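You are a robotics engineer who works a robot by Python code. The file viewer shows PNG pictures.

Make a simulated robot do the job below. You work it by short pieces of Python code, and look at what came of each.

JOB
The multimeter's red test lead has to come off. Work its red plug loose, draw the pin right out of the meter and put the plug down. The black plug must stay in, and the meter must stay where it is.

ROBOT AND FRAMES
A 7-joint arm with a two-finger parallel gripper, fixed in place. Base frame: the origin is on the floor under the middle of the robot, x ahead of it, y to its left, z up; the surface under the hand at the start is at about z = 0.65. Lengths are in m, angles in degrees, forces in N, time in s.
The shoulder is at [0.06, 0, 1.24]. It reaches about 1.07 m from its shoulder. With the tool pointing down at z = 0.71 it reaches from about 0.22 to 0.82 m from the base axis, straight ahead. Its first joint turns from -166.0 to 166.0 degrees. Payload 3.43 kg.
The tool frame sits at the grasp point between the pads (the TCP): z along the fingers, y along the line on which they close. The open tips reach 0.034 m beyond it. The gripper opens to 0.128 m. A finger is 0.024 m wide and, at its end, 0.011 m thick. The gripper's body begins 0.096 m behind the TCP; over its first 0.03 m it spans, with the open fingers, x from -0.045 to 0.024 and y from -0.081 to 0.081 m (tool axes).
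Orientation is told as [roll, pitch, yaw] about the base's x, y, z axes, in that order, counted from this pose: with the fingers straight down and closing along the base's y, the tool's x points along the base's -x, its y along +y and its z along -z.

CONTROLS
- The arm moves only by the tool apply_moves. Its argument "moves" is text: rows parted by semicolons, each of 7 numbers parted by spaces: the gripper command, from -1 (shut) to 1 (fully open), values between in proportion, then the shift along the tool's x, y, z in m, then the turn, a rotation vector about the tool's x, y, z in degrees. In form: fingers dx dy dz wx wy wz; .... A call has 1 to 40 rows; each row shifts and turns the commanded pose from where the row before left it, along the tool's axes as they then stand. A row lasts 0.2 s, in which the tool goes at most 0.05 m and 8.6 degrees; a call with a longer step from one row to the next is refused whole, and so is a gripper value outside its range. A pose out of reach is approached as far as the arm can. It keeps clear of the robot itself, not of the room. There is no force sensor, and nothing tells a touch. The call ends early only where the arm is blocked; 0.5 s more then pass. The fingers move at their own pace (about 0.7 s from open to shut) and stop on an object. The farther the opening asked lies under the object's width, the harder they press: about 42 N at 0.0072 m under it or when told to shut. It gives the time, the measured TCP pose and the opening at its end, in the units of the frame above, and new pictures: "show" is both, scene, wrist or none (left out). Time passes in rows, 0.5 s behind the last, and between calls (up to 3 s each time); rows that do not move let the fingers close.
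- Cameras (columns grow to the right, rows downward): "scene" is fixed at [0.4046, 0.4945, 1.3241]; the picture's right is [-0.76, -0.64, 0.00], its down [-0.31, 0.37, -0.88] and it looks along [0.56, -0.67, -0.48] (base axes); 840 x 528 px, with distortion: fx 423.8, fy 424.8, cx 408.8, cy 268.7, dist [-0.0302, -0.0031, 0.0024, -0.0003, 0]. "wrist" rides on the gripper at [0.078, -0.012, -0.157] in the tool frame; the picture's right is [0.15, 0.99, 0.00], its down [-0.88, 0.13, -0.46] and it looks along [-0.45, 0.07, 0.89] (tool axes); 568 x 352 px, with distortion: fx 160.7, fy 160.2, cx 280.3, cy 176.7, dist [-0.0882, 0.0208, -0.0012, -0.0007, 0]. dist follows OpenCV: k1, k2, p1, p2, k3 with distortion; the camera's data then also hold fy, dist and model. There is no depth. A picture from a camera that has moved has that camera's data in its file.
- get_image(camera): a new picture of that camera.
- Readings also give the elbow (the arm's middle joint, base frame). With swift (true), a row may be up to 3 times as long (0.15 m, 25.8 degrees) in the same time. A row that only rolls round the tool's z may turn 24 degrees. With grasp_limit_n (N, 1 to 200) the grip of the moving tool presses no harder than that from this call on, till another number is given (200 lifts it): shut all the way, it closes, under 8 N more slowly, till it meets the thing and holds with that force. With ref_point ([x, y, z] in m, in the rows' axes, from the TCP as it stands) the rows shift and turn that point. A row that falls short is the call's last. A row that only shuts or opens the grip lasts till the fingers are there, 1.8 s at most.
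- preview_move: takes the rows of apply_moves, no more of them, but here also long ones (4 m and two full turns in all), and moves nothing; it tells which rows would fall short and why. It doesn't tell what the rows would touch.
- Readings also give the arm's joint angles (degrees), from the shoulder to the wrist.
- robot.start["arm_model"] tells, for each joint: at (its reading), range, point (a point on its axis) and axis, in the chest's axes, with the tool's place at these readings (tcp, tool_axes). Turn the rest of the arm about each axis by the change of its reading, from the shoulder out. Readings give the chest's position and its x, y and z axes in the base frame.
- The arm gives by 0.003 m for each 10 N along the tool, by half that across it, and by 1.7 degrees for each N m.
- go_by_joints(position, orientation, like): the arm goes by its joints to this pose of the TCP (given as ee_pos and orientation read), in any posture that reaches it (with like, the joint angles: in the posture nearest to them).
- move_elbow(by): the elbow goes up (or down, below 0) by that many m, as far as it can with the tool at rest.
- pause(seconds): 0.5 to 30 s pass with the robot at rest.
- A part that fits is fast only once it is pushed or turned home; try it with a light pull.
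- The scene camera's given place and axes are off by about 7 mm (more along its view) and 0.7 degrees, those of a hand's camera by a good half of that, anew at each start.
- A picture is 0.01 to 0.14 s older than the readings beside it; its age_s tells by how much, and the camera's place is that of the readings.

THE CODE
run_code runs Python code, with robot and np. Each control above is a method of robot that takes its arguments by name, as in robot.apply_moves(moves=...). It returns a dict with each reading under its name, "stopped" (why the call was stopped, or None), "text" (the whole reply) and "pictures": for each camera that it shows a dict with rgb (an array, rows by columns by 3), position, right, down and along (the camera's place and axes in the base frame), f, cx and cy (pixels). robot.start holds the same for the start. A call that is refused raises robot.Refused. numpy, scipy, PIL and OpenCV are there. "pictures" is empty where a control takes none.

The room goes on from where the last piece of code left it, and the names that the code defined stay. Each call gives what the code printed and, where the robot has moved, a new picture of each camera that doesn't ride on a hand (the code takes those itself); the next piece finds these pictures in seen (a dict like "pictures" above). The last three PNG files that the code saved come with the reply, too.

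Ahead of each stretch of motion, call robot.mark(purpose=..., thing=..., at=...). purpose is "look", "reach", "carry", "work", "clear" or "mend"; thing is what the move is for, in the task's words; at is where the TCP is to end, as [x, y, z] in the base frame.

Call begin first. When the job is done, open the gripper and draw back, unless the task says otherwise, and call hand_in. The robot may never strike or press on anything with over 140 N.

Request:
begin()

```text
The code runs in /workdir/runs/start0.
t: 0.0
ee_pos: [0.7019, 0.3222, 1.0634]
orientation: [0.0, 0.0, -0.1]
width: 0.1279
joint angles: [5.9, 98.5, -92.4, 69.2, 98.7, -90.8, 63.3]
elbow: [0.4921, -0.0054, 1.3043]
chest position: [0.0599, 0.0004, 1.2399]
chest axes: [[1.0, -0.0002, 0.0], [0.0002, 1.0, 0.0], [0.0, 0.0, 1.0]]
at 0 s; pictures: scene
```

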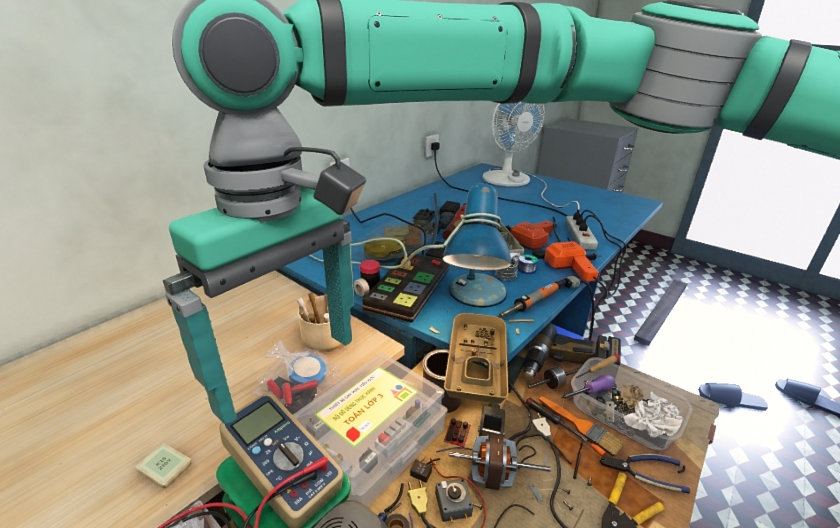

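```python
from PIL import Image
import cv2
print({k:v for k,v in robot.start.items() if k not in('pictures',)})
s=robot.get_image(camera='scene'); w=robot.get_image(camera='wrist')
S=s['pictures']['scene']; W=w['pictures']['wrist']
for P in (S,W): print({k:v for k,v in P.items() if k!='rgb'})
Image.fromarray(S['rgb']).crop((140,360,420,528)).resize((1400,840),Image.BICUBIC).save('a.png')
Image.fromarray(W['rgb']).resize((1420,880),Image.BICUBIC).save('b.png')
```

```text
{'stopped': None, 'text': 't: 0.0\nee_pos: [0.7019, 0.3222, 1.0634]\norientation: [0.0, 0.0, -0.1]\nwidth: 0.1279\njoint angles: [5.9, 98.5, -92.4, 69.2, 98.7, -90.8, 63.3]\nelbow: [0.4921, -0.0054, 1.3043]\nchest position: [0.0599, 0.0004, 1.2399]\nchest axes: [[1.0, -0.0002, 0.0], [0.0002, 1.0, 0.0], [0.0, 0.0, 1.0]]', 't': 0.0, 'ee_pos': [0.7019, 0.3222, 1.0634], 'orientation': [0.0, 0.0, -0.1], 'width': 0.1279, 'joint angles': [5.9, 98.5, -92.4, 69.2, 98.7, -90.8, 63.3], 'elbow': [0.4921, -0.0054, 1.3043], 'chest position': [0.0599, 0.0004, 1.2399], 'chest axes': [[1.0, -0.0002, 0.0], [0.0002, 1.0, 0.0], [0.0, 0.0, 1.0]], 'arm_model': {'at': [5.92, 98.46, -92.36, 69.21, 98.73, -90.8, 63.27], 'range': [[-164.0, 164.0], [-84.0, 124.0], [-147.0, 147.0], [2.0, 147.0], [-164.0, 164.0], [-115.0, 115.0], [-172.0, 172.0]], 'point': [[0.0, 0.0, 0.1002], [0.0, 0.0, 0.0002], [0.1283, -0.0133, 0.0193], [0.4321, -0.0041, 0.0624], [0.5234, 0.0878, 0.0703], [0.6416, 0.3217, 0.074], [0.6417, 0.3217, 0.004]], 'axis': [[0.0, 0.0, -1.0], [-0.1031, -0.9947, 0.0], [0.9839, -0.1019, 0.147], [-0.1419, 0.056, 0.9883], [0.4511, 0.8924, 0.0142], [0.8925, -0.4511, 0.0], [0.0002, 0.0002, -1.0]], 'slides': [False, False, False, False, False, False, False], 'tcp': [0.6417, 0.3218, -0.177], 'tool_axes': [[-1.0, 0.0014, -0.0002],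 [0.0014, 1.0, 0.0002], [0.0002, 0.0002, -1.0]]}}
{'position': array([0.4046, 0.4945, 1.3241]), 'right': array([-0.7645, -0.6447,  0.    ]), 'down': array([-0.312 ,  0.37  , -0.8751]), 'along': array([ 0.5641, -0.669 , -0.484 ]), 'f': 423.8, 'cx': 408.8, 'cy': 268.7, 'fy': 424.8, 'dist': array([-0.0302, -0.0031,  0.0024, -0.0003,  0.    ]), 'model': 'radial', 'age_s': 0.07}
{'position': array([0.6238, 0.3101, 1.2183]), 'right': array([-0.145 ,  0.9895, -0.    ]), 'down': array([0.8804, 0.129 , 0.4562]), 'along': array([ 0.4514,  0.0661, -0.8898]), 'f': 160.7, 'cx': 280.3, 'cy': 176.7, 'fy': 160.2, 'dist': array([-0.0882,  0.0208, -0.0012, -0.0007,  0.    ]), 'model': 'radial', 'age_s': 0.03}
at 0 s; pictures: a.png, b.png
```

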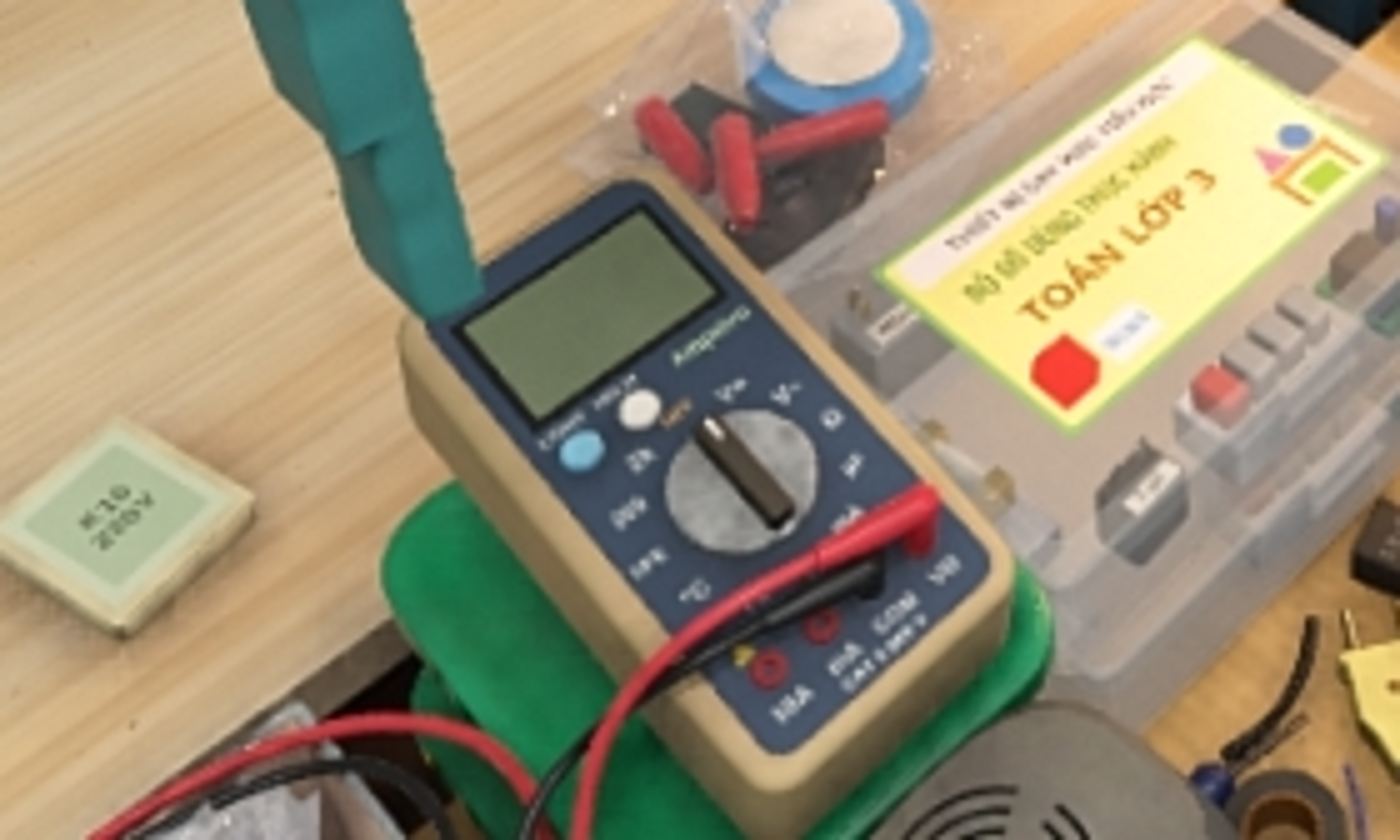

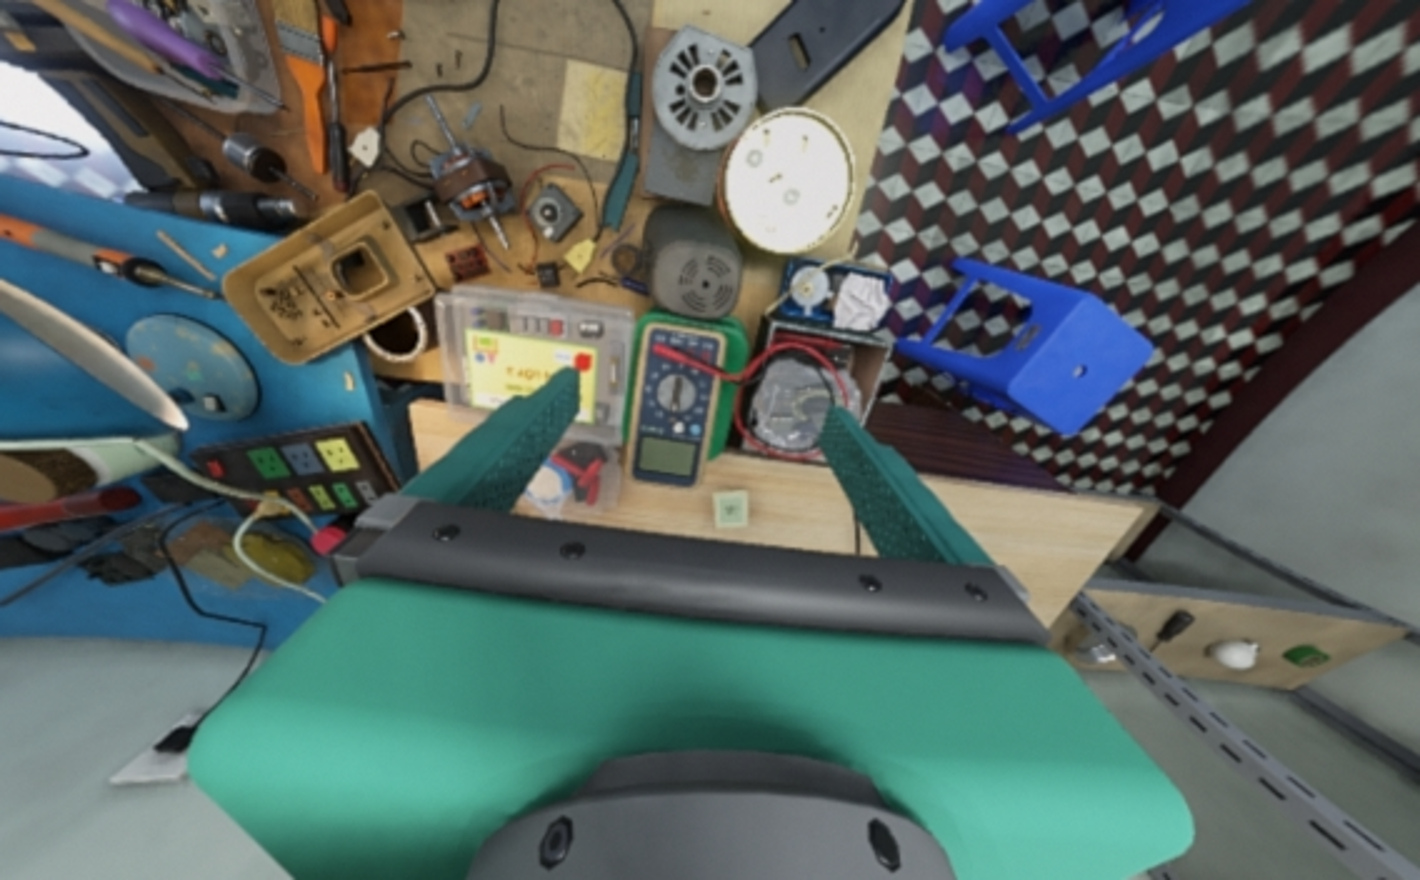

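```python
def ray(P,u,v):
    K=np.array([[P['f'],0,P['cx']],[0,P['fy'],P['cy']],[0,0,1.]])
    p=cv2.undistortPointsIter(np.array([[[u,v]]],float),K,np.array(P['dist'],float),None,None,(3,100,1e-9))[0,0]
    d=np.array(P['right'])*p[0]+np.array(P['down'])*p[1]+np.array(P['along'])
    return np.array(P['position']),d/np.linalg.norm(d)
def proj(P,X):
    X=np.atleast_2d(X)-np.array(P['position'])
    R=np.array([P['right'],P['down'],P['along']])
    K=np.array([[P['f'],0,P['cx']],[0,P['fy'],P['cy']],[0,0,1.]])
    return cv2.projectPoints((X@R.T).astype(float),np.zeros(3),np.zeros(3),K,np.array(P['dist'],float))[0][:,0]
def tri(*obs):
    A=np.zeros((3,3));b=np.zeros(3);rs=[]
    for P,u,v in obs:
        o,d=ray(P,u,v);M=np.eye(3)-np.outer(d,d);A+=M;b+=M@o;rs.append((o,M))
    X=np.linalg.solve(A,b)
    return X,[np.linalg.norm(M@(X-o)) for o,M in rs]
def onz(P,u,v,z):
    o,d=ray(P,u,v);return o+d*(z-o[2])/d[2]
from PIL import ImageDraw
def crop(P,box,k,name,pts=None,grid=10):
    im=Image.fromarray(P['rgb']).crop(box).resize(((box[2]-box[0])*k,(box[3]-box[1])*k),Image.BICUBIC)
    d=ImageDraw.Draw(im)
    if grid:
        for x in range((box[0]//grid+1)*grid,box[2],grid):
            X=(x-box[0]+.5)*k;d.line([X,0,X,8],fill='yellow');d.text((X+2,8),str(x),fill='yellow')
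        for y in range((box[1]//grid+1)*grid,box[3],grid):
            Y=(y-box[1]+.5)*k;d.line([0,Y,8,Y],fill='yellow');d.text((10,Y-4),str(y),fill='yellow')
    if pts is not None:
        for u,v in pts:
            X=(u-box[0]+.5)*k;Y=(v-box[1]+.5)*k;d.ellipse([X-3,Y-3,X+3,Y+3],outline='cyan')
    im.save(name)
crop(S,(210,385,360,528),8,'a.png')
crop(W,(235,105,365,215),10,'b.png')
S0,W0=S,W
```

```text
at 0 s; pictures: a.png, b.png
```

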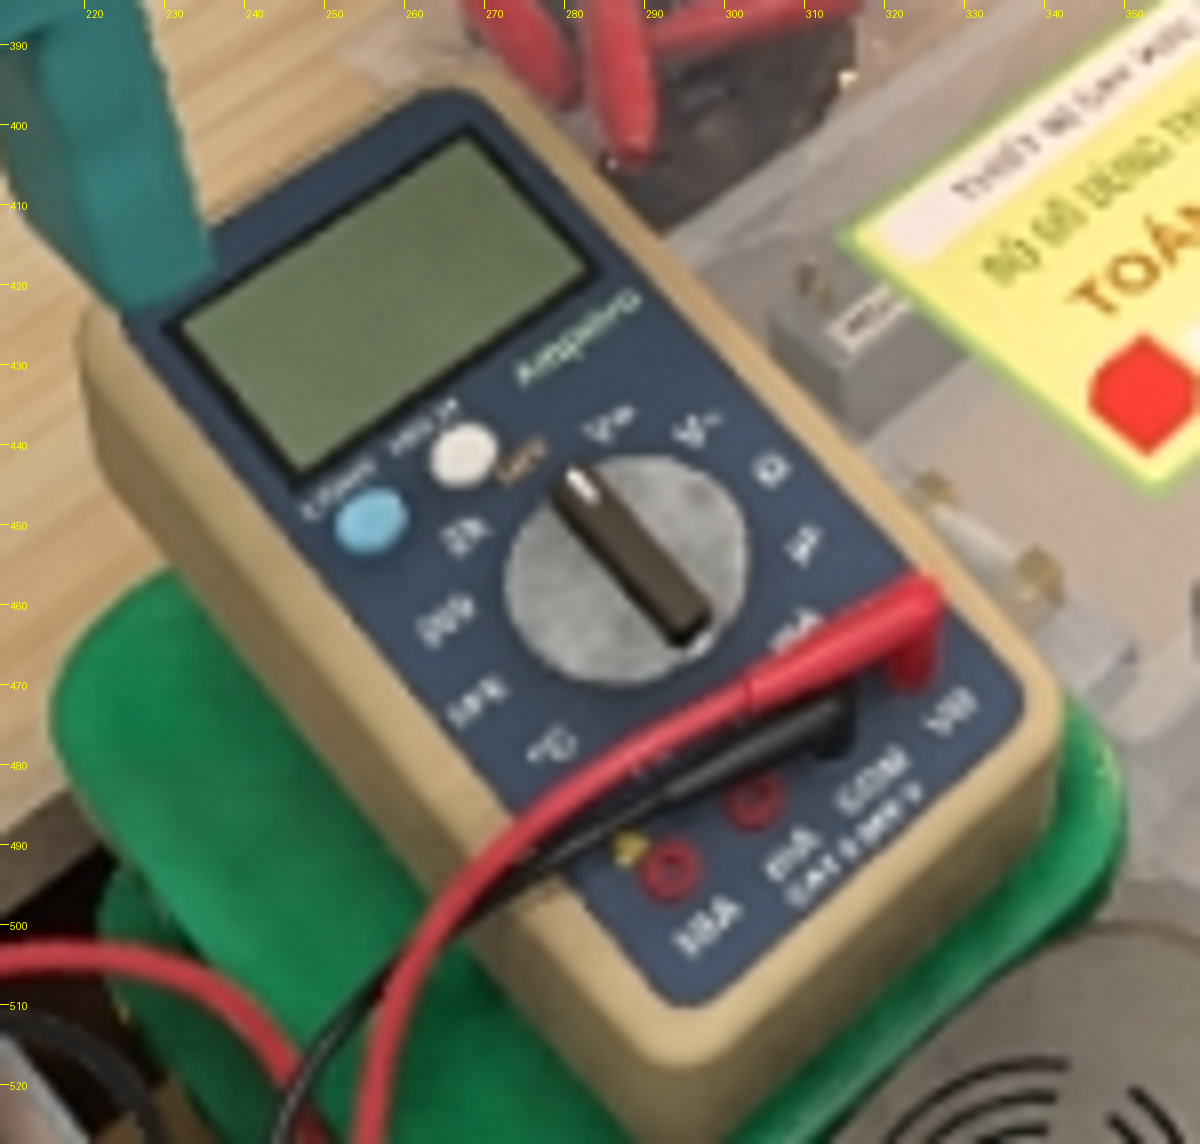

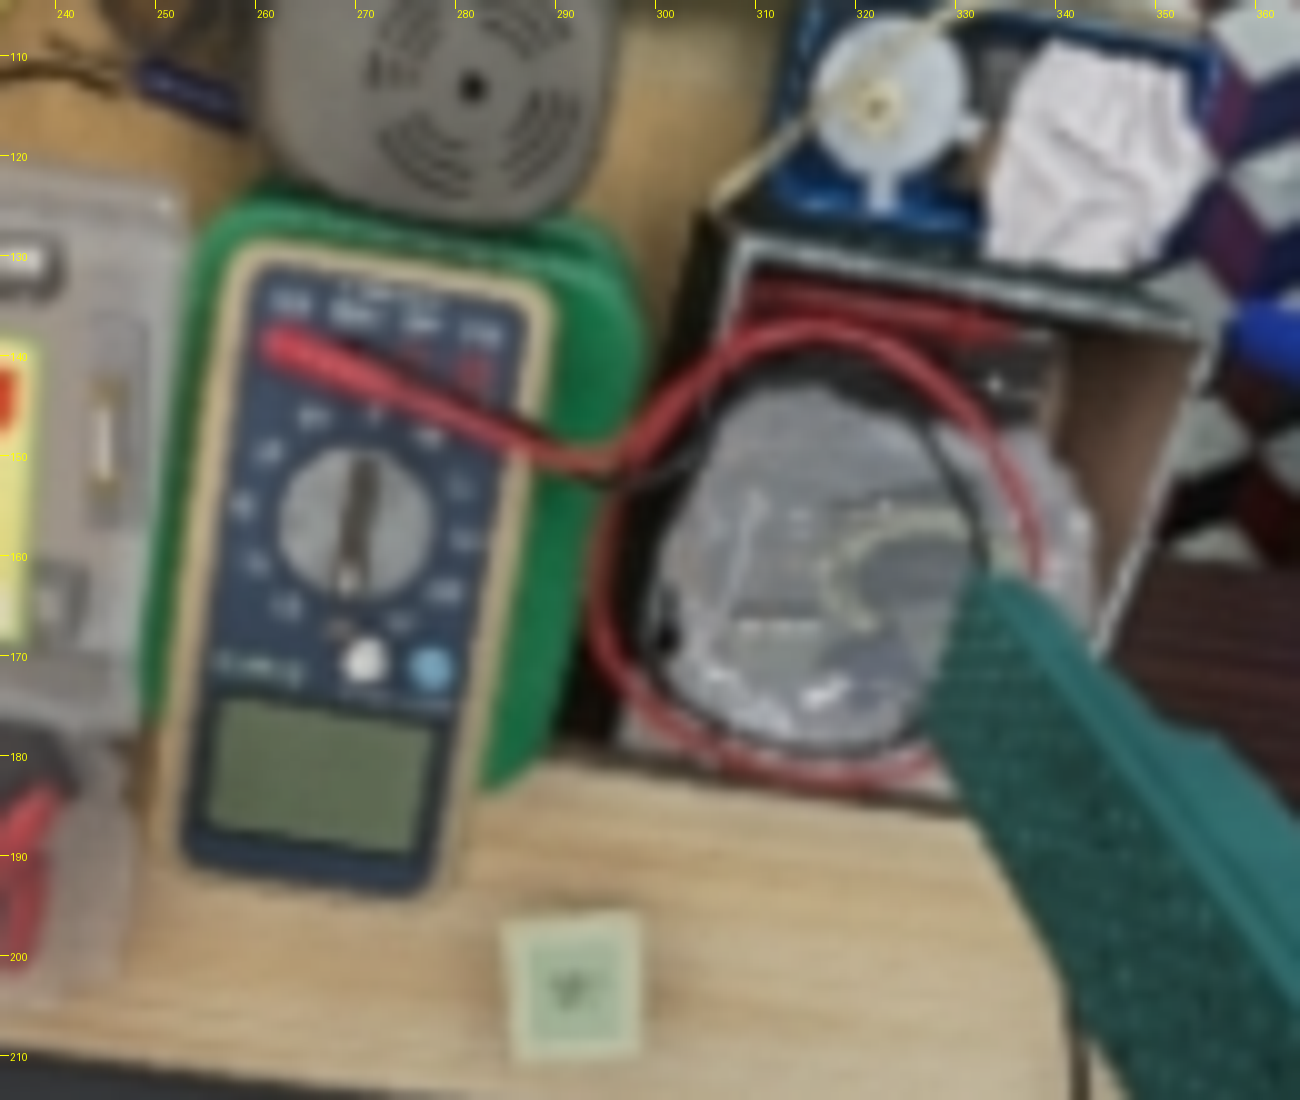

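```python
def c2(box,k,X,Y): return (box[0]+X/k-.5, box[1]+Y/k-.5)
bs=(210,385);bw=(235,105)
pairs={'white':((464,455),(363,661)),'blue':((370,520),(431,668)),
'lcdTL':((180,325),(412,852)),'lcdTR':((465,138),(207,822)),'lcdBR':((585,268),(222,698)),'lcdBL':((302,470),(431,725)),
'10A':((670,868),(474,375)),'mA':((753,798),(412,362)),'plugtop':((920,595),(283,345)),'knobmark':((582,485),(348,582)),
'VO':((950,712),(292,302)),'COM':((872,780),(355,314)),'10Atxt':((706,925),(482,333))}
for n,(a,b) in pairs.items():
    X,e=tri((S0,*c2(bs,8,*a)),(W0,*c2(bw,10,*b)));print(n,X.round(4),np.round(e,4))
print(tri((S0,163.5,463),(W0,291.5,203)))
print(tri((S0,352,433.5),(W0,232.3,144.5)))
```

```text
white [0.8115 0.3138 0.8258] [0.0038 0.0038]
blue [0.8107 0.3324 0.8271] [0.0043 0.0043]
lcdTL [0.8648 0.3347 0.8357] [0.0047 0.0047]
lcdTR [0.8601 0.2775 0.8404] [0.0046 0.0046]
lcdBR [0.8251 0.2776 0.8318] [0.0039 0.0039]
lcdBL [0.8276 0.3348 0.8281] [0.0044 0.0044]
10A [0.7333 0.3321 0.8076] [0.0029 0.0029]
mA [0.732  0.3159 0.809 ] [0.0031 0.0031]
plugtop [0.7254 0.2838 0.8335] [0.0024 0.0024]
knobmark [0.7857 0.3069 0.8328] [0.0032 0.0032]
VO [0.7213 0.2834 0.8065] [0.0029 0.0029]
COM [0.7224 0.2996 0.8049] [0.0029 0.0029]
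10Atxt [0.7232 0.3329 0.8038] [0.0032 0.0032]
(array([0.99223281, 0.41053168, 0.71522778]), [np.float64(0.006040358271680829), np.float64(0.0060403582716806485)])
(array([0.77235952, 0.19381621, 0.76477411]), [np.float64(0.003972944358057702), np.float64(0.003972944358057547)])
at 0 s; pictures: none, as the robot has not moved
```

```python
from scipy.spatial.transform import Rotation as Rot
R0=np.diag([-1.,1,-1])
def Rtool(o): return Rot.from_euler('xyz',o,degrees=True).as_matrix()@R0
def pose(r): return np.array(r['ee_pos']),Rtool(r['orientation'])
p,R=pose(robot.start)
tips=np.array([[x,y,0.034] for x in(-.012,.012) for y in(-.075,-.064,.064,.075)])
T=p+tips@R.T
crop(S0,(150,200,380,440),5,'a.png',proj(S0,T),grid=20)
crop(W0,(140,120,420,250),5,'b.png',proj(W0,T),grid=20)
print(proj(S0,T),proj(W0,T))
def ortho(P,z,xr,yr,res):
    xs=np.arange(xr[1],xr[0],-res);ys=np.arange(yr[1],yr[0],-res)
    XX,YY=np.meshgrid(xs,ys,indexing='ij')
    uv=proj(P,np.c_[XX.ravel(),YY.ravel(),np.full(XX.size,z)]).reshape(*XX.shape,2).astype(np.float32)
    return cv2.remap(P['rgb'],uv[...,0],uv[...,1],cv2.INTER_CUBIC)
a=ortho(S0,0.66,(0.45,1.1),(-0.3,0.6),0.001);b=ortho(W0,0.66,(0.45,1.1),(-0.3,0.6),0.001)
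Image.fromarray(np.vstack([a,b])).save('c.png')
```

```text
[[341.27998544 330.27079703]
 [333.91636191 334.8484246 ]
 [228.69800961 400.28711621]
 [217.60251262 407.19073175]
 [355.8650538  338.85319554]
 [348.51125495 343.70191947]
 [242.64681321 413.48464257]
 [231.39815701 420.89667222]] [[221.78830971 164.99227978]
 [230.26972818 166.11667194]
 [326.67119127 178.95864539]
 [334.44488491 179.99928391]
 [221.53817691 147.12907014]
 [230.46730277 148.31974665]
 [331.79694937 162.56463641]
 [339.9228169  163.7660616 ]]
at 0 s; pictures: a.png, b.png, c.png
```

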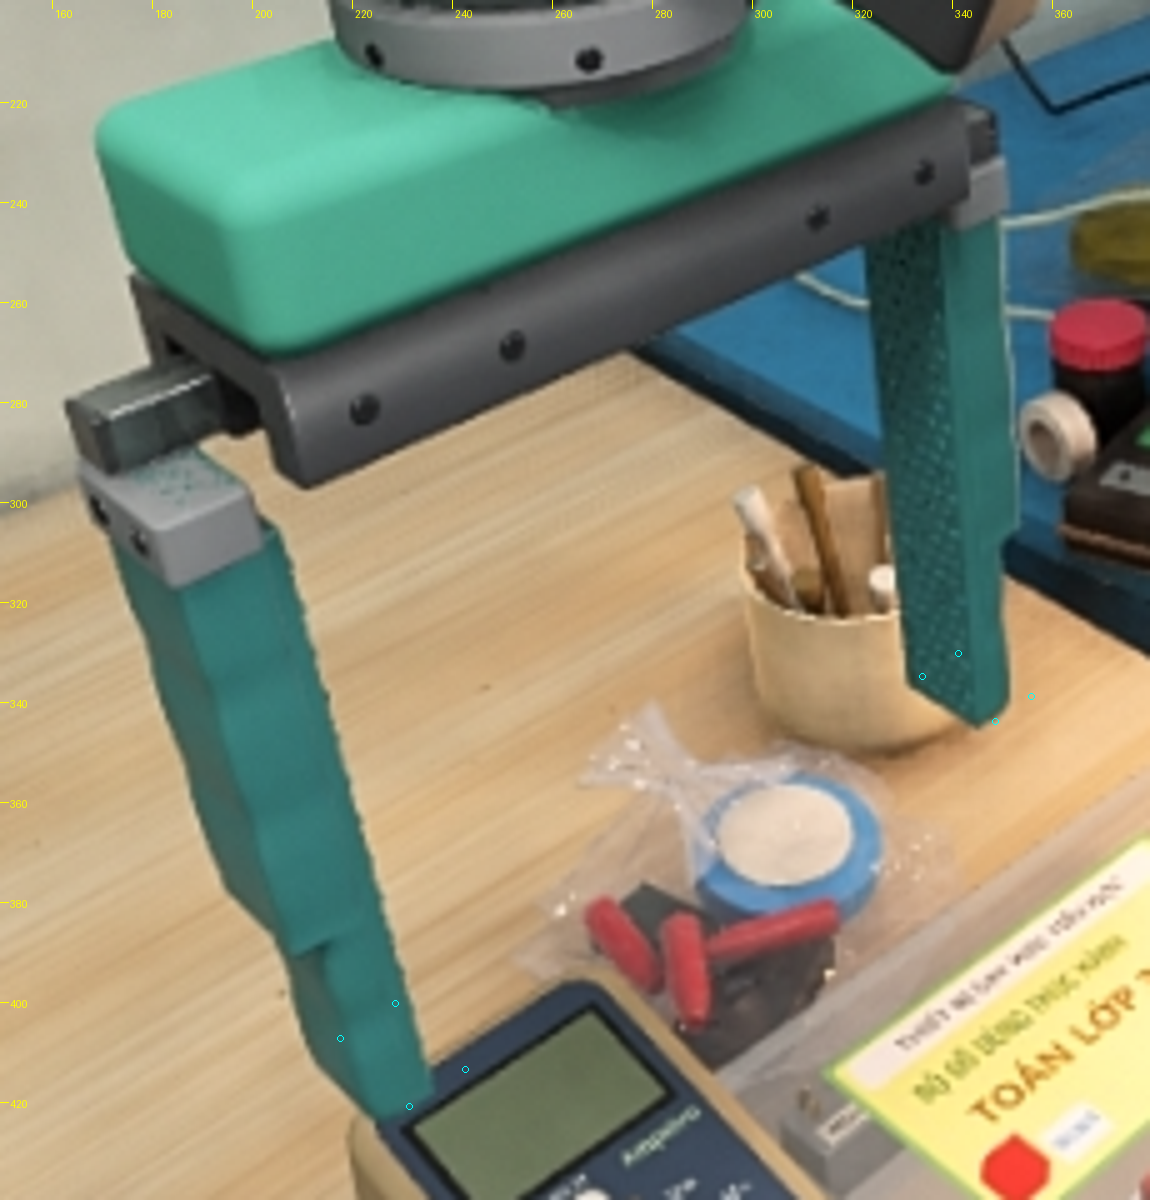

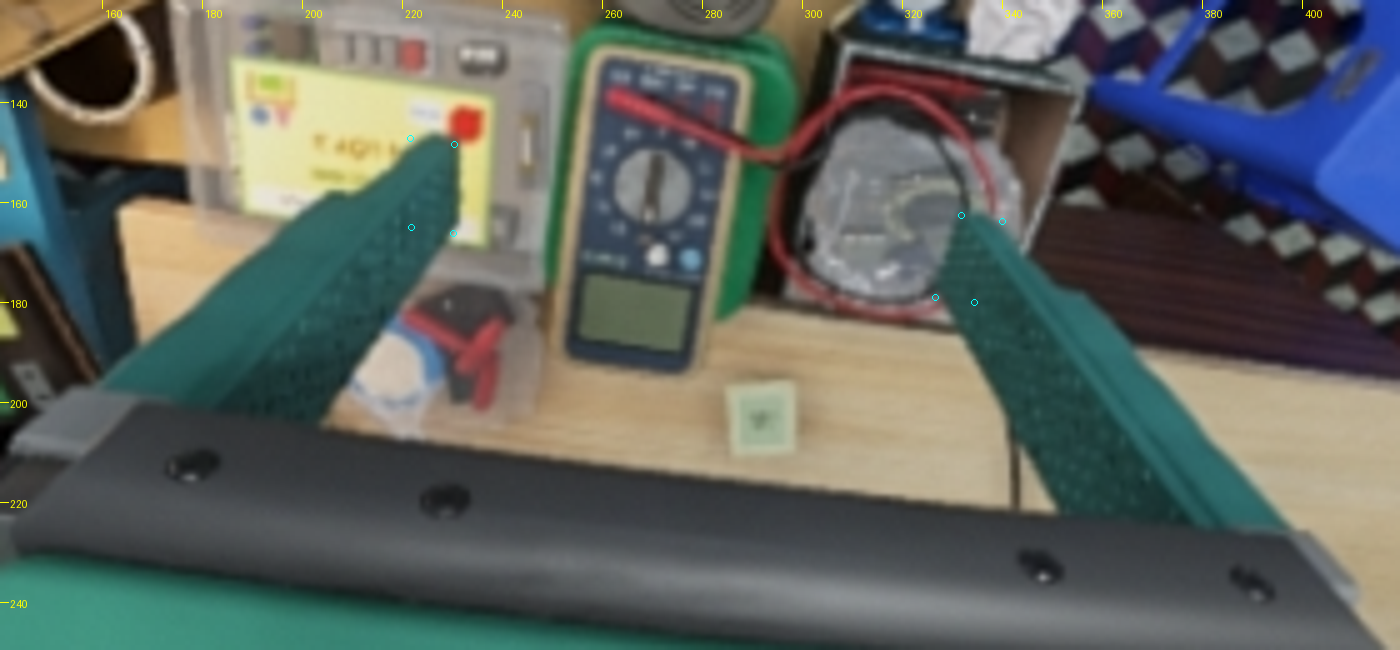

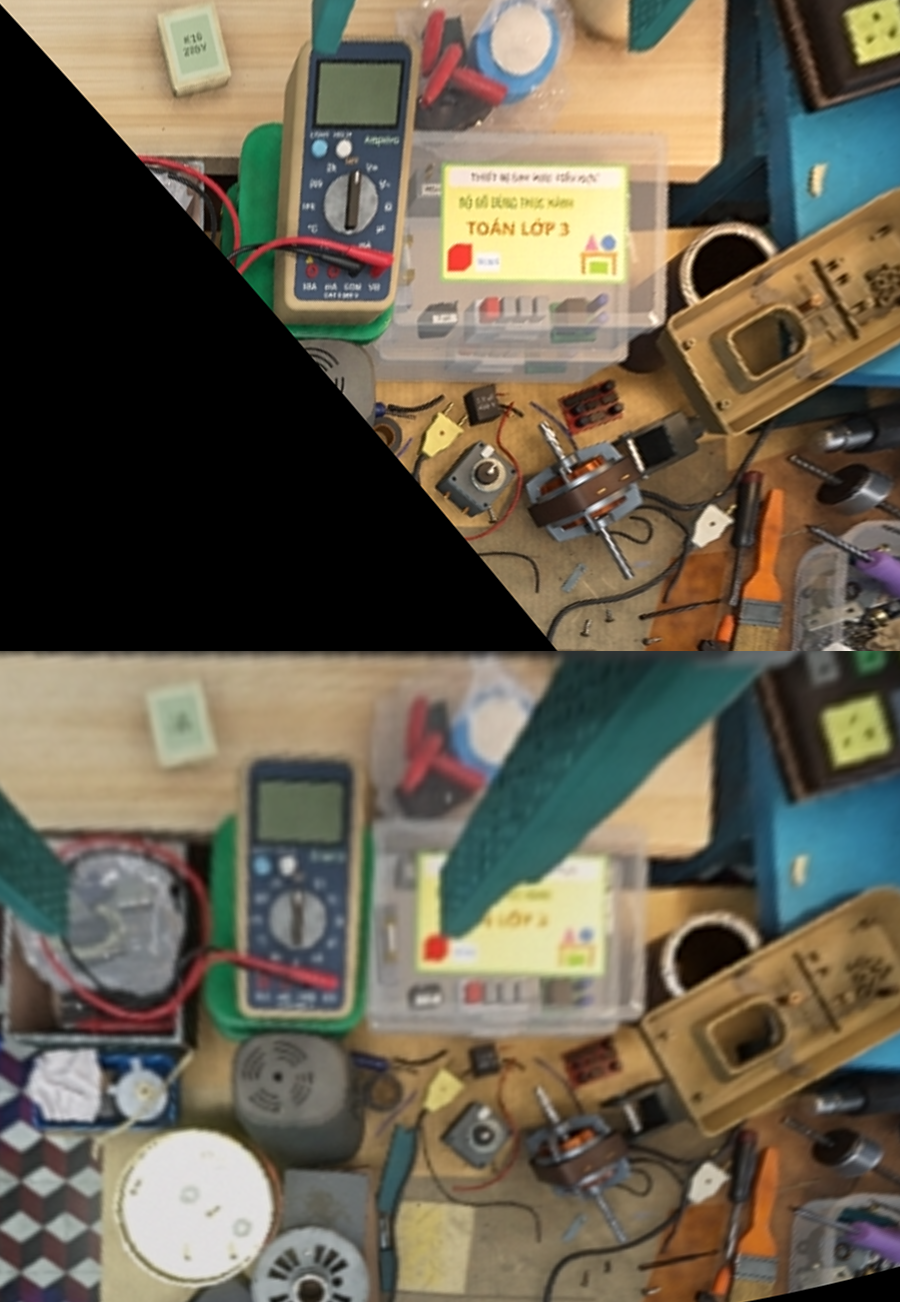

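```python
from scipy.optimize import least_squares
def adj(P,d):
    Q=dict(P);Rr=Rot.from_rotvec(d[3:6]).as_matrix()
    Q['position']=np.array(P['position'])+d[:3]
    for k in('right','down','along'):Q[k]=Rr@np.array(P[k])
    return Q
# automatic matches via plane-rectified patches
def gray(a): return cv2.cvtColor(a,cv2.COLOR_RGB2LAB).astype(np.float32)
xr,yr=(0.45,1.1),(-0.3,0.6);res=0.001
A=cv2.GaussianBlur(gray(a),(0,0),1.6);B=gray(b)
cs=cv2.goodFeaturesToTrack(A[...,0],200,0.03,22,blockSize=9)[:,0]
M=[]
for cx,cy in cs.astype(int):
    h=18;s_=70
    if min(cx,cy)<h or cy>A.shape[0]-h-1 or cx>A.shape[1]-h-1: continue
    if (a[cy-h:cy+h+1,cx-h:cx+h+1].sum(2)==0).any(): continue
    x0,y0=max(0,cx-s_),max(0,cy-s_)
    r=cv2.matchTemplate(B[y0:cy+s_,x0:cx+s_],A[cy-h:cy+h+1,cx-h:cx+h+1],cv2.TM_CCOEFF_NORMED)
    _,m,_,l=cv2.minMaxLoc(r)
    if m<0.87: continue
    bx,by=l[0]+x0+h,l[1]+y0+h
    M.append((proj(S0,[xr[1]-cy*res,yr[1]-cx*res,.66])[0],proj(W0,[xr[1]-by*res,yr[1]-bx*res,.66])[0]))
print(len(M))
for n,(a_,b_) in pairs.items(): M.append((np.array(c2(bs,8,*a_)),np.array(c2(bw,10,*b_))))
for a_,b_ in [((365,408),(1250,582)),((513,346),(1040,566)),((818,216),(445,500)),((924,173),(192,465))]:
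    M.append((np.array(c2((150,200),5,*a_)),np.array(c2((140,120),5,*b_))))
tipT=np.array([[.012,.064,.034],[.012,.075,.034],[-.012,.075,.034],[-.012,-.064,.034],[.012,-.064,.034]])
tipS=np.array([[235.9,417.5],[225.1,423.9],[211.9,410.5],[331.1,335.9],[344.9,344.9]])
def resid(d):
    Q=adj(S0,d);r=[(proj(Q,p+tipT@R.T)-tipS).ravel()/0.8]
    for u,v in M:
        X,_=tri((Q,*u),(W0,*v));r.append((proj(W0,X)[0]-v)/0.4)
    r.append(d[:3]/0.005);r.append(d[3:]/np.radians(.5))
    return np.concatenate(r)
o=least_squares(resid,np.zeros(6),loss='soft_l1',x_scale=0.01);dS=o.x;print(dS[:3],np.degrees(dS[3:]),np.round(o.fun[:10],1),np.median(abs(o.fun)))
Sc=adj(S0,dS)
for n,(a_,b_) in pairs.items():
    X,e=tri((Sc,*c2(bs,8,*a_)),(W0,*c2(bw,10,*b_)));print(n,X.round(4),np.round(e,4))
for u,v in M[:-17]:
    X,e=tri((Sc,*u),(W0,*v));print(u.round(),X.round(3),np.round(e[0],4))
for u,v in M[-4:]:
    X,e=tri((Sc,*u),(W0,*v));print(((X-p)@R).round(4),e)
```

```text
73
[ 0.01154182 -0.00700936 -0.00767626] [ 0.1908589   0.43444105 -0.72105893] [-0.5 -1.2 -1.7  0.7 -3.3 -0.6 -1.2 -2.8  0.6 -2.7] 0.2992285287608354
white [0.8058 0.3116 0.8321] [0.0005 0.0005]
blue [0.8045 0.3298 0.8345] [0.001 0.001]
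lcdTL [0.856  0.3318 0.8441] [0.0009 0.0009]
lcdTR [0.8541 0.2755 0.8447] [0.0007 0.0007]
lcdBR [0.8203 0.2757 0.8357] [0.0005 0.0005]
lcdBL [0.8206 0.3321 0.8359] [0.001 0.001]
10A [0.7296 0.33   0.8149] [0.0004 0.0004]
mA [0.7286 0.3141 0.8154] [0.0006 0.0006]
plugtop [0.7227 0.2824 0.8376] [0. 0.]
knobmark [0.781  0.3049 0.8384] [0.0002 0.0002]
VO [0.7187 0.282  0.811 ] [0.0006 0.0006]
COM [0.7195 0.2981 0.8104] [0.0005 0.0005]
10Atxt [0.7197 0.3308 0.8112] [0.0008 0.0008]
[544. 418.] [ 0.575 -0.122  0.665] 0.0001
[444. 375.] [ 0.739 -0.014  0.758] 0.0021
[409. 306.] [ 0.907 -0.114  0.786] 0.0002
[411. 368.] [ 0.85  -0.04   0.687] 0.0076
[398. 360.] [ 0.859 -0.014  0.723] 0.0037
[447. 353.] [ 0.769 -0.067  0.758] 0.0017
[410. 491.] [0.68  0.16  0.666] 0.0001
[545. 435.] [ 0.556 -0.088  0.665] 0.0003
[425. 480.] [0.676 0.124 0.658] 0.0002
[557. 375.] [ 0.596 -0.232  0.682] 0.0003
[472. 340.] [ 0.755 -0.137  0.754] 0.0001
[535. 363.] [ 0.651 -0.24   0.68 ] 0.0002
[533. 420.] [ 0.587 -0.103  0.666] 0.0
[527. 372.] [ 0.649 -0.196  0.685] 0.0002
[353. 440.] [0.762 0.199 0.763] 0.0004
[495. 348.] [ 0.706 -0.145  0.753] 0.0001
[574. 478.] [ 0.481 -0.043  0.653] 0.0001
[266. 474.] [0.79  0.336 0.805] 0.0048
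[603. 402.] [ 0.495 -0.216  0.682] 0.0007
[315. 394.] [0.868 0.187 0.782] 0.0015
[465. 425.] [ 0.687 -0.017  0.657] 0.0
[472. 355.] [ 0.729 -0.092  0.758] 0.0006
[568. 492.] [ 0.481 -0.01   0.655] 0.0001
[439. 459.] [0.682 0.074 0.656] 0.0
[485. 341.] [ 0.734 -0.152  0.751] 0.0005
[490. 394.] [ 0.645 -0.015  0.765] 0.0014
[371. 450.] [0.742 0.182 0.738] 0.0005
[446. 440.] [0.696 0.035 0.658] 0.0005
[411. 474.] [0.698 0.133 0.665] 0.0015
[412. 319.] [ 0.895 -0.11   0.757] 0.0001
[460. 441.] [0.674 0.02  0.658] 0.0008
[403. 346.] [ 0.878 -0.06   0.723] 0.0006
[278. 377.] [0.986 0.18  0.742] 0.0008
[487. 365.] [ 0.693 -0.091  0.755] 0.0002
[416. 460.] [0.706 0.112 0.671] 0.0002
[431. 327.] [ 0.848 -0.119  0.753] 0.0001
[438. 332.] [ 0.831 -0.12   0.748] 0.0002
[442. 403.] [ 0.929 -0.317  0.309] 0.0092
[423. 376.] [0.775 0.004 0.745] 0.001
[397. 386.] [0.785 0.068 0.763] 0.0003
[540. 397.] [ 0.605 -0.173  0.659] 0.0001
[166. 483.] [0.936 0.419 0.736] 0.0002
[378. 394.] [0.796 0.105 0.764] 0.0006
[448. 342.] [ 0.783 -0.09   0.764] 0.0009
[318. 414.] [0.842 0.204 0.767] 0.0005
[404. 354.] [ 0.873 -0.056  0.706] 0.0013
[485. 378.] [ 0.676 -0.055  0.756] 0.0002
[572. 466.] [ 0.494 -0.064  0.654] 0.0003
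[464. 326.] [ 0.793 -0.163  0.756] 0.0002
[430. 355.] [ 0.798 -0.048  0.75 ] 0.0008
[532. 451.] [ 0.561 -0.045  0.655] 0.0
[498. 453.] [0.591 0.036 0.711] 0.0014
[436. 347.] [ 0.806 -0.078  0.745] 0.001
[216. 482.] [0.873 0.372 0.749] 0.0018
[290. 402.] [0.903 0.214 0.76 ] 0.001
[529. 386.] [ 0.634 -0.178  0.667] 0.0006
[557. 419.] [ 0.555 -0.141  0.66 ] 0.0
[401. 377.] [ 0.846 -0.002  0.691] 0.0073
[560. 458.] [ 0.517 -0.065  0.653] 0.0002
[545. 379.] [ 0.615 -0.214  0.674] 0.0002
[473. 361.] [ 0.716 -0.075  0.76 ] 0.0002
[414. 337.] [ 0.873 -0.09   0.731] 0.0001
[427. 366.] [ 0.783 -0.018  0.751] 0.0004
[484. 358.] [ 0.707 -0.102  0.757] 0.0001
[500. 418.] [ 0.631 -0.045  0.691] 0.0002
[412. 393.] [0.755 0.064 0.762] 0.0003
[189. 459.] [0.949 0.376 0.737] 0.001
[329. 429.] [0.822 0.203 0.744] 0.0038
[591. 423.] [ 0.499 -0.171  0.662] 0.0
[508. 360.] [ 0.677 -0.16   0.734] 0.0067
[453. 360.] [ 0.749 -0.058  0.758] 0.0015
[529. 409.] [ 0.606 -0.123  0.667] 0.0002
[423. 383.] [0.771 0.012 0.734] 0.002
[ 0.0244  0.052  -0.0999] [np.float64(0.0002285020080571987), np.float64(0.0002285020080576629)]
[ 0.0247  0.0286 -0.1   ] [np.float64(3.563393093514963e-05), np.float64(3.5633930935359734e-05)]
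[ 0.0254 -0.028  -0.1003] [np.float64(4.905527353552707e-06), np.float64(4.9055273534749994e-06)]
[ 0.0248 -0.0517 -0.0995] [np.float64(4.313051179740751e-06), np.float64(4.3130511798552715e-06)]
at 0 s; pictures: none, as the robot has not moved
```

```python
def unit(v): v=np.array(v,float);return v/np.linalg.norm(v)
def frame(n,a):
    z=-unit(n);x=-np.array(a,float);x=unit(x-z*(x@z));return np.c_[x,np.cross(z,x),z]
def g_of(w): return float(np.clip(2*w/0.128-1,-1,1))
def rows_from(p0,R0_,wps):
    out=[];pc,Rc=p0,R0_
    for pp,RR,g in wps:
        d=Rc.T@(pp-pc);w=Rot.from_matrix(Rc.T@RR).as_rotvec(degrees=True)
        out.append(f"{g:.4f} {d[0]:.5f} {d[1]:.5f} {d[2]:.5f} {w[0]:.3f} {w[1]:.3f} {w[2]:.3f}");pc,Rc=pp,RR
    return '; '.join(out)
def seg(p0,Ra,p1,Rb,g0,g1,N,ease=True):
    w=Rot.from_matrix(Ra.T@Rb).as_rotvec();o=[]
    for i in range(1,N+1):
        t=i/N;s=(0.5*t+0.5*(3*t*t-2*t**3)) if ease else t
        o.append((p0+(p1-p0)*s,Ra@Rot.from_rotvec(w*s).as_matrix(),g0+(g1-g0)*s))
    return o
for nm,a_,b_ in [('relief',(750,695),(395,392)),('lead1',(600,770),(480,432))]:
    print(nm,tri((Sc,*c2(bs,8,*a_)),(W0,*c2(bw,10,*b_))))
F=np.array([tri((Sc,*c2(bs,8,*pairs[k][0])),(W0,*c2(bw,10,*pairs[k][1])))[0] for k in('lcdTL','lcdTR','lcdBR','lcdBL','VO','COM','10Atxt')])
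n=np.linalg.svd(F-F.mean(0))[2][2];n*=np.sign(n[2]);print(n)
head=np.array([0.7227,0.2824,0.8376])
Rg=frame(n,[0.22,0.97,0.05])
print(Rot.from_matrix(Rg@R0.T).as_euler('xyz',degrees=True))
p,R=pose(s)  if 'ee_pos' in s else pose(robot.start)
pre=head+n*0.11
print(pre)
print(robot.preview_move(moves=rows_from(p,R,[(pre,Rg,-.3),(head+n*0.022,Rg,-.5)]))['text'])
```

```text
relief (array([0.73102912, 0.31037716, 0.83508275]), [np.float64(8.684765035013193e-05), np.float64(8.684765035016489e-05)])
lead1 (array([0.73871681, 0.33277721, 0.83407956]), [np.float64(0.0006283077806124779), np.float64(0.0006283077806123437)])
[-0.23936241  0.00561746  0.97091405]
[-13.57165896  -2.80316138  77.20322196]
[0.69637014 0.28301792 0.94440054]
every row is in reach
at 0 s; pictures: scene
```

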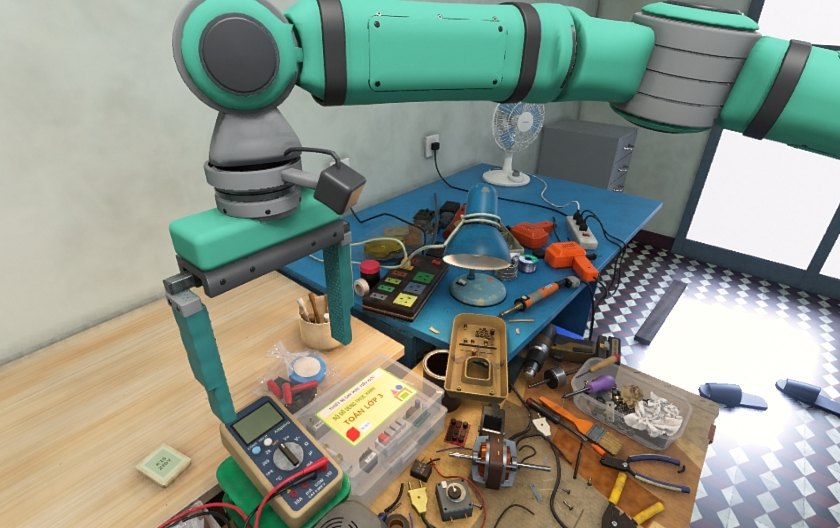

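```python
pre=head+n*0.09
robot.mark(purpose='reach',thing='red plug',at=[float(x) for x in pre])
r=robot.apply_moves(moves=rows_from(p,R,seg(p,R,pre,Rg,1,g_of(0.04),13)),show='both')
print(r['text']);cp,cR=pre,Rg
W1=robot.get_image(camera='wrist')['pictures']['wrist'];S1=robot.get_image(camera='scene')['pictures']['scene'];r1=r
Image.fromarray(W1['rgb']).resize((1420,880),Image.BICUBIC).save('a.png')
crop(W1,(215,100,355,220),9,'b.png',proj(W1,head))
```

```text
t: 3.0
ee_pos: [0.699, 0.2836, 0.9231]
orientation: [-13.6, -2.7, 77.1]
width: 0.0401
joint angles: [13.6, 92.3, -102.5, 87.2, 79.1, -74.4, -0.4]
elbow: [0.4936, -0.0643, 1.2483]
joints allow a turn about the tool's z of: [200.0, -170.0]
chest position: [0.0599, 0.0004, 1.2399]
chest axes: [[1.0, -0.0002, 0.0], [0.0002, 1.0, 0.0], [0.0, 0.0, 1.0]]
at 3 s; pictures: scene, a.png, b.png
```

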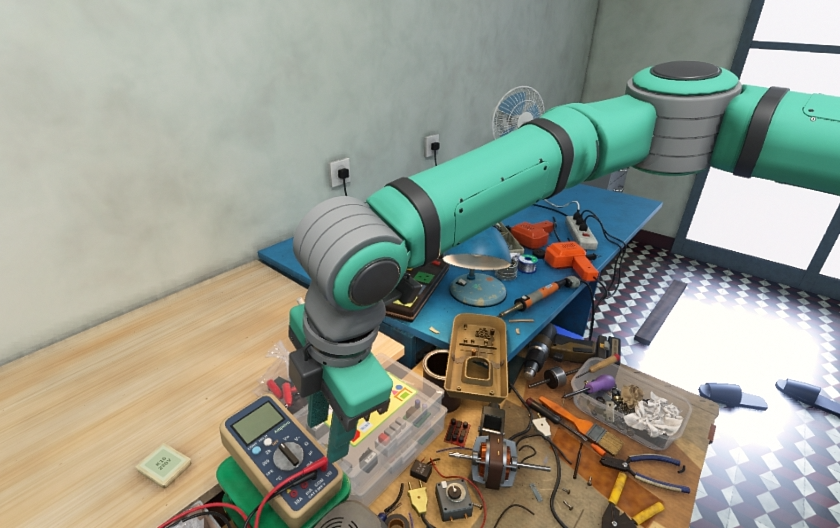

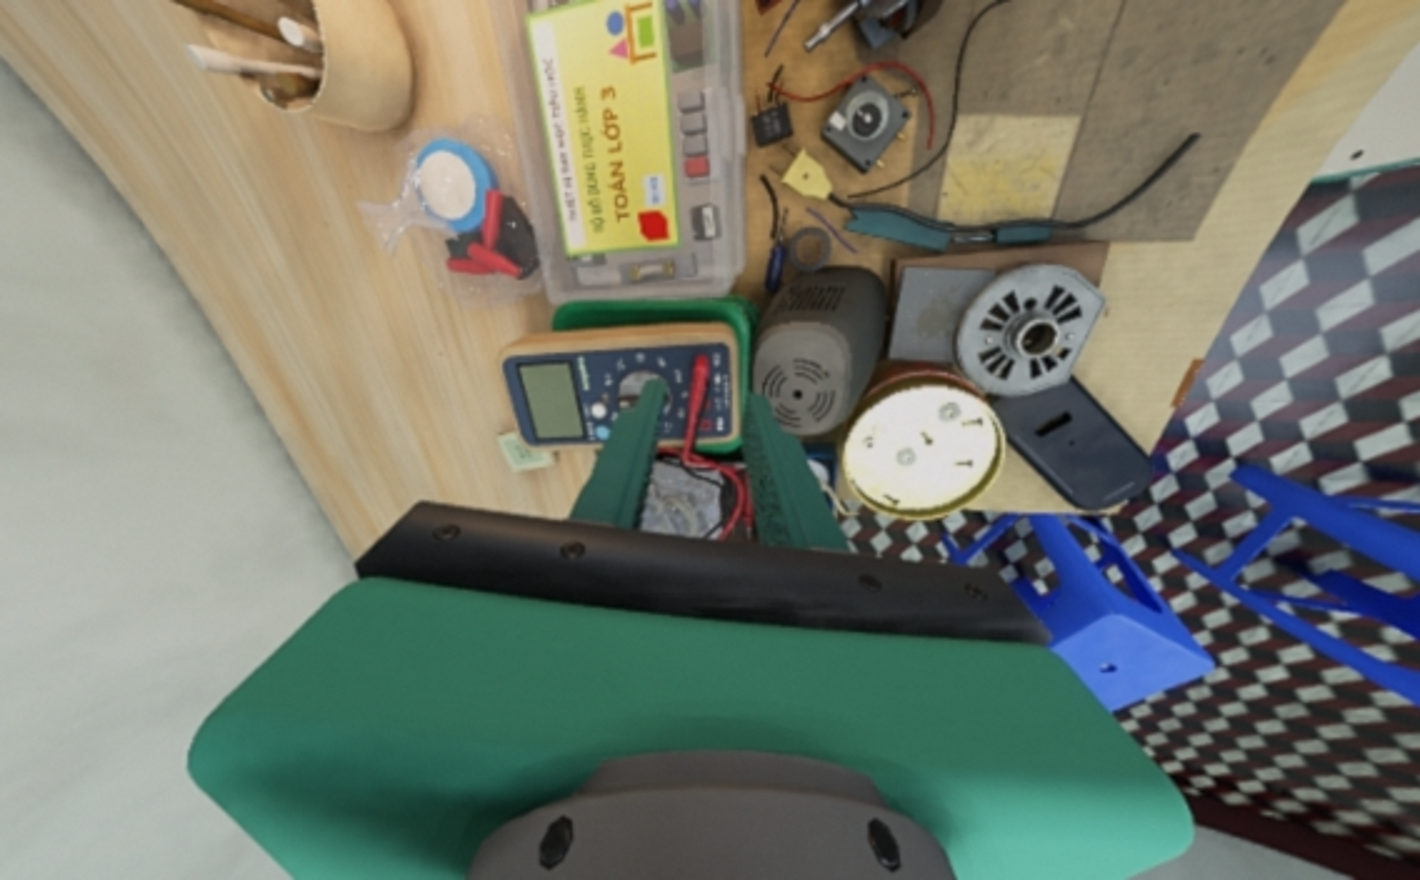

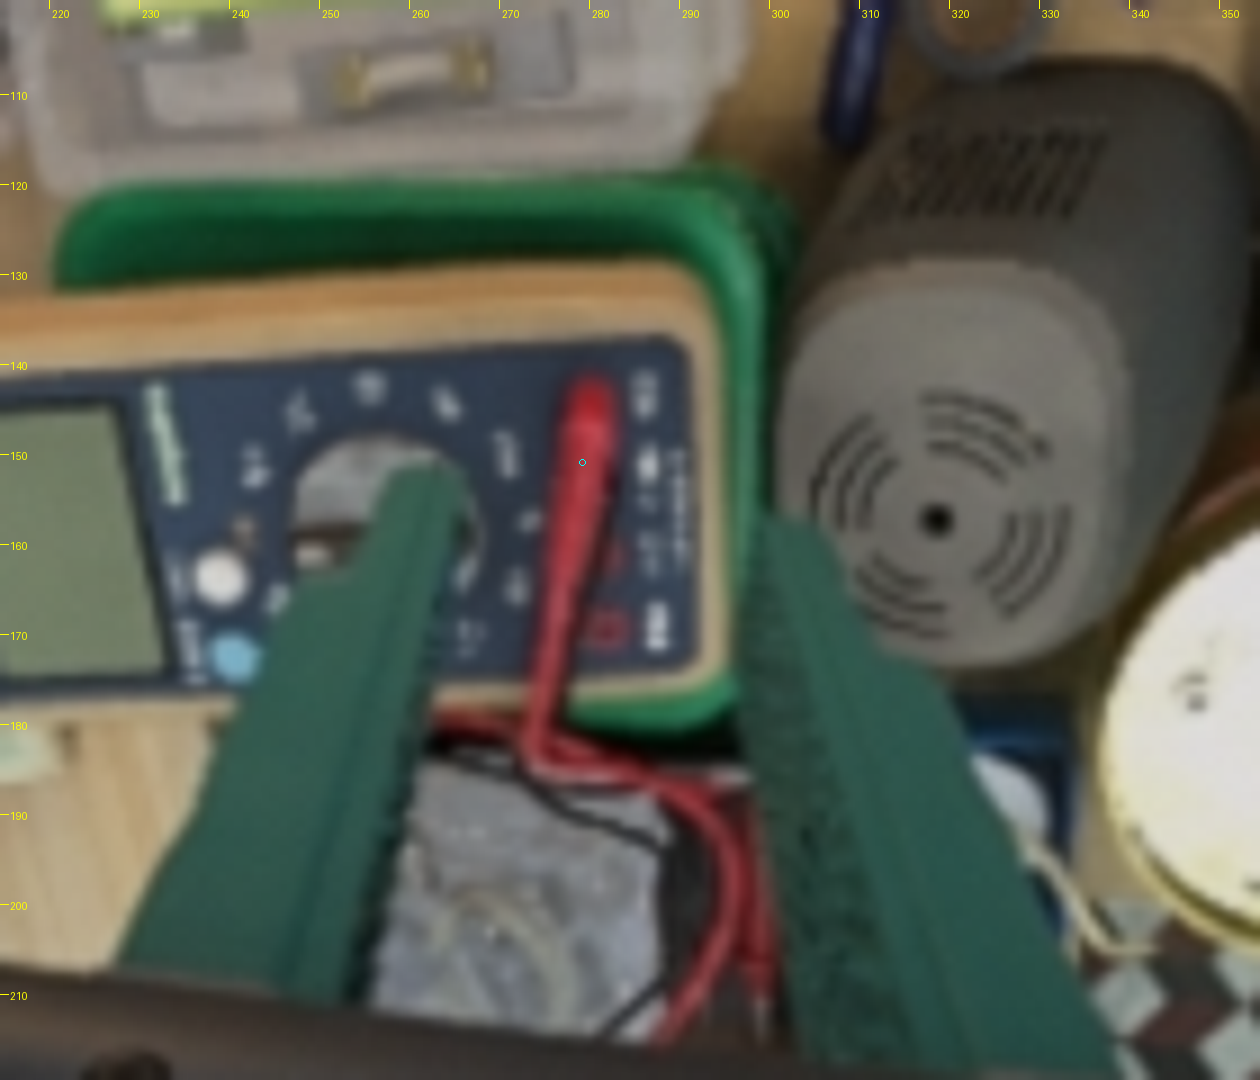

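```python
crop(W1,(195,125,305,190),12,'a.png',grid=5)
crop(S1,(265,440,345,520),14,'b.png',grid=5)
crop(W0,(245,125,300,200),15,'c.png',grid=5)
print({k:v for k,v in W1.items() if k!='rgb'})
```

```text
{'position': array([0.6558, 0.205 , 1.0746]), 'right': array([-0.9674,  0.0828, -0.2389]), 'down': array([-0.036 ,  0.8901,  0.4543]), 'along': array([ 0.2504,  0.4481, -0.8582]), 'f': 160.7, 'cx': 280.3, 'cy': 176.7, 'fy': 160.2, 'dist': array([-0.0882,  0.0208, -0.0012, -0.0007,  0.    ]), 'model': 'radial', 'age_s': 0.017}
at 3 s; pictures: a.png, b.png, c.png
```

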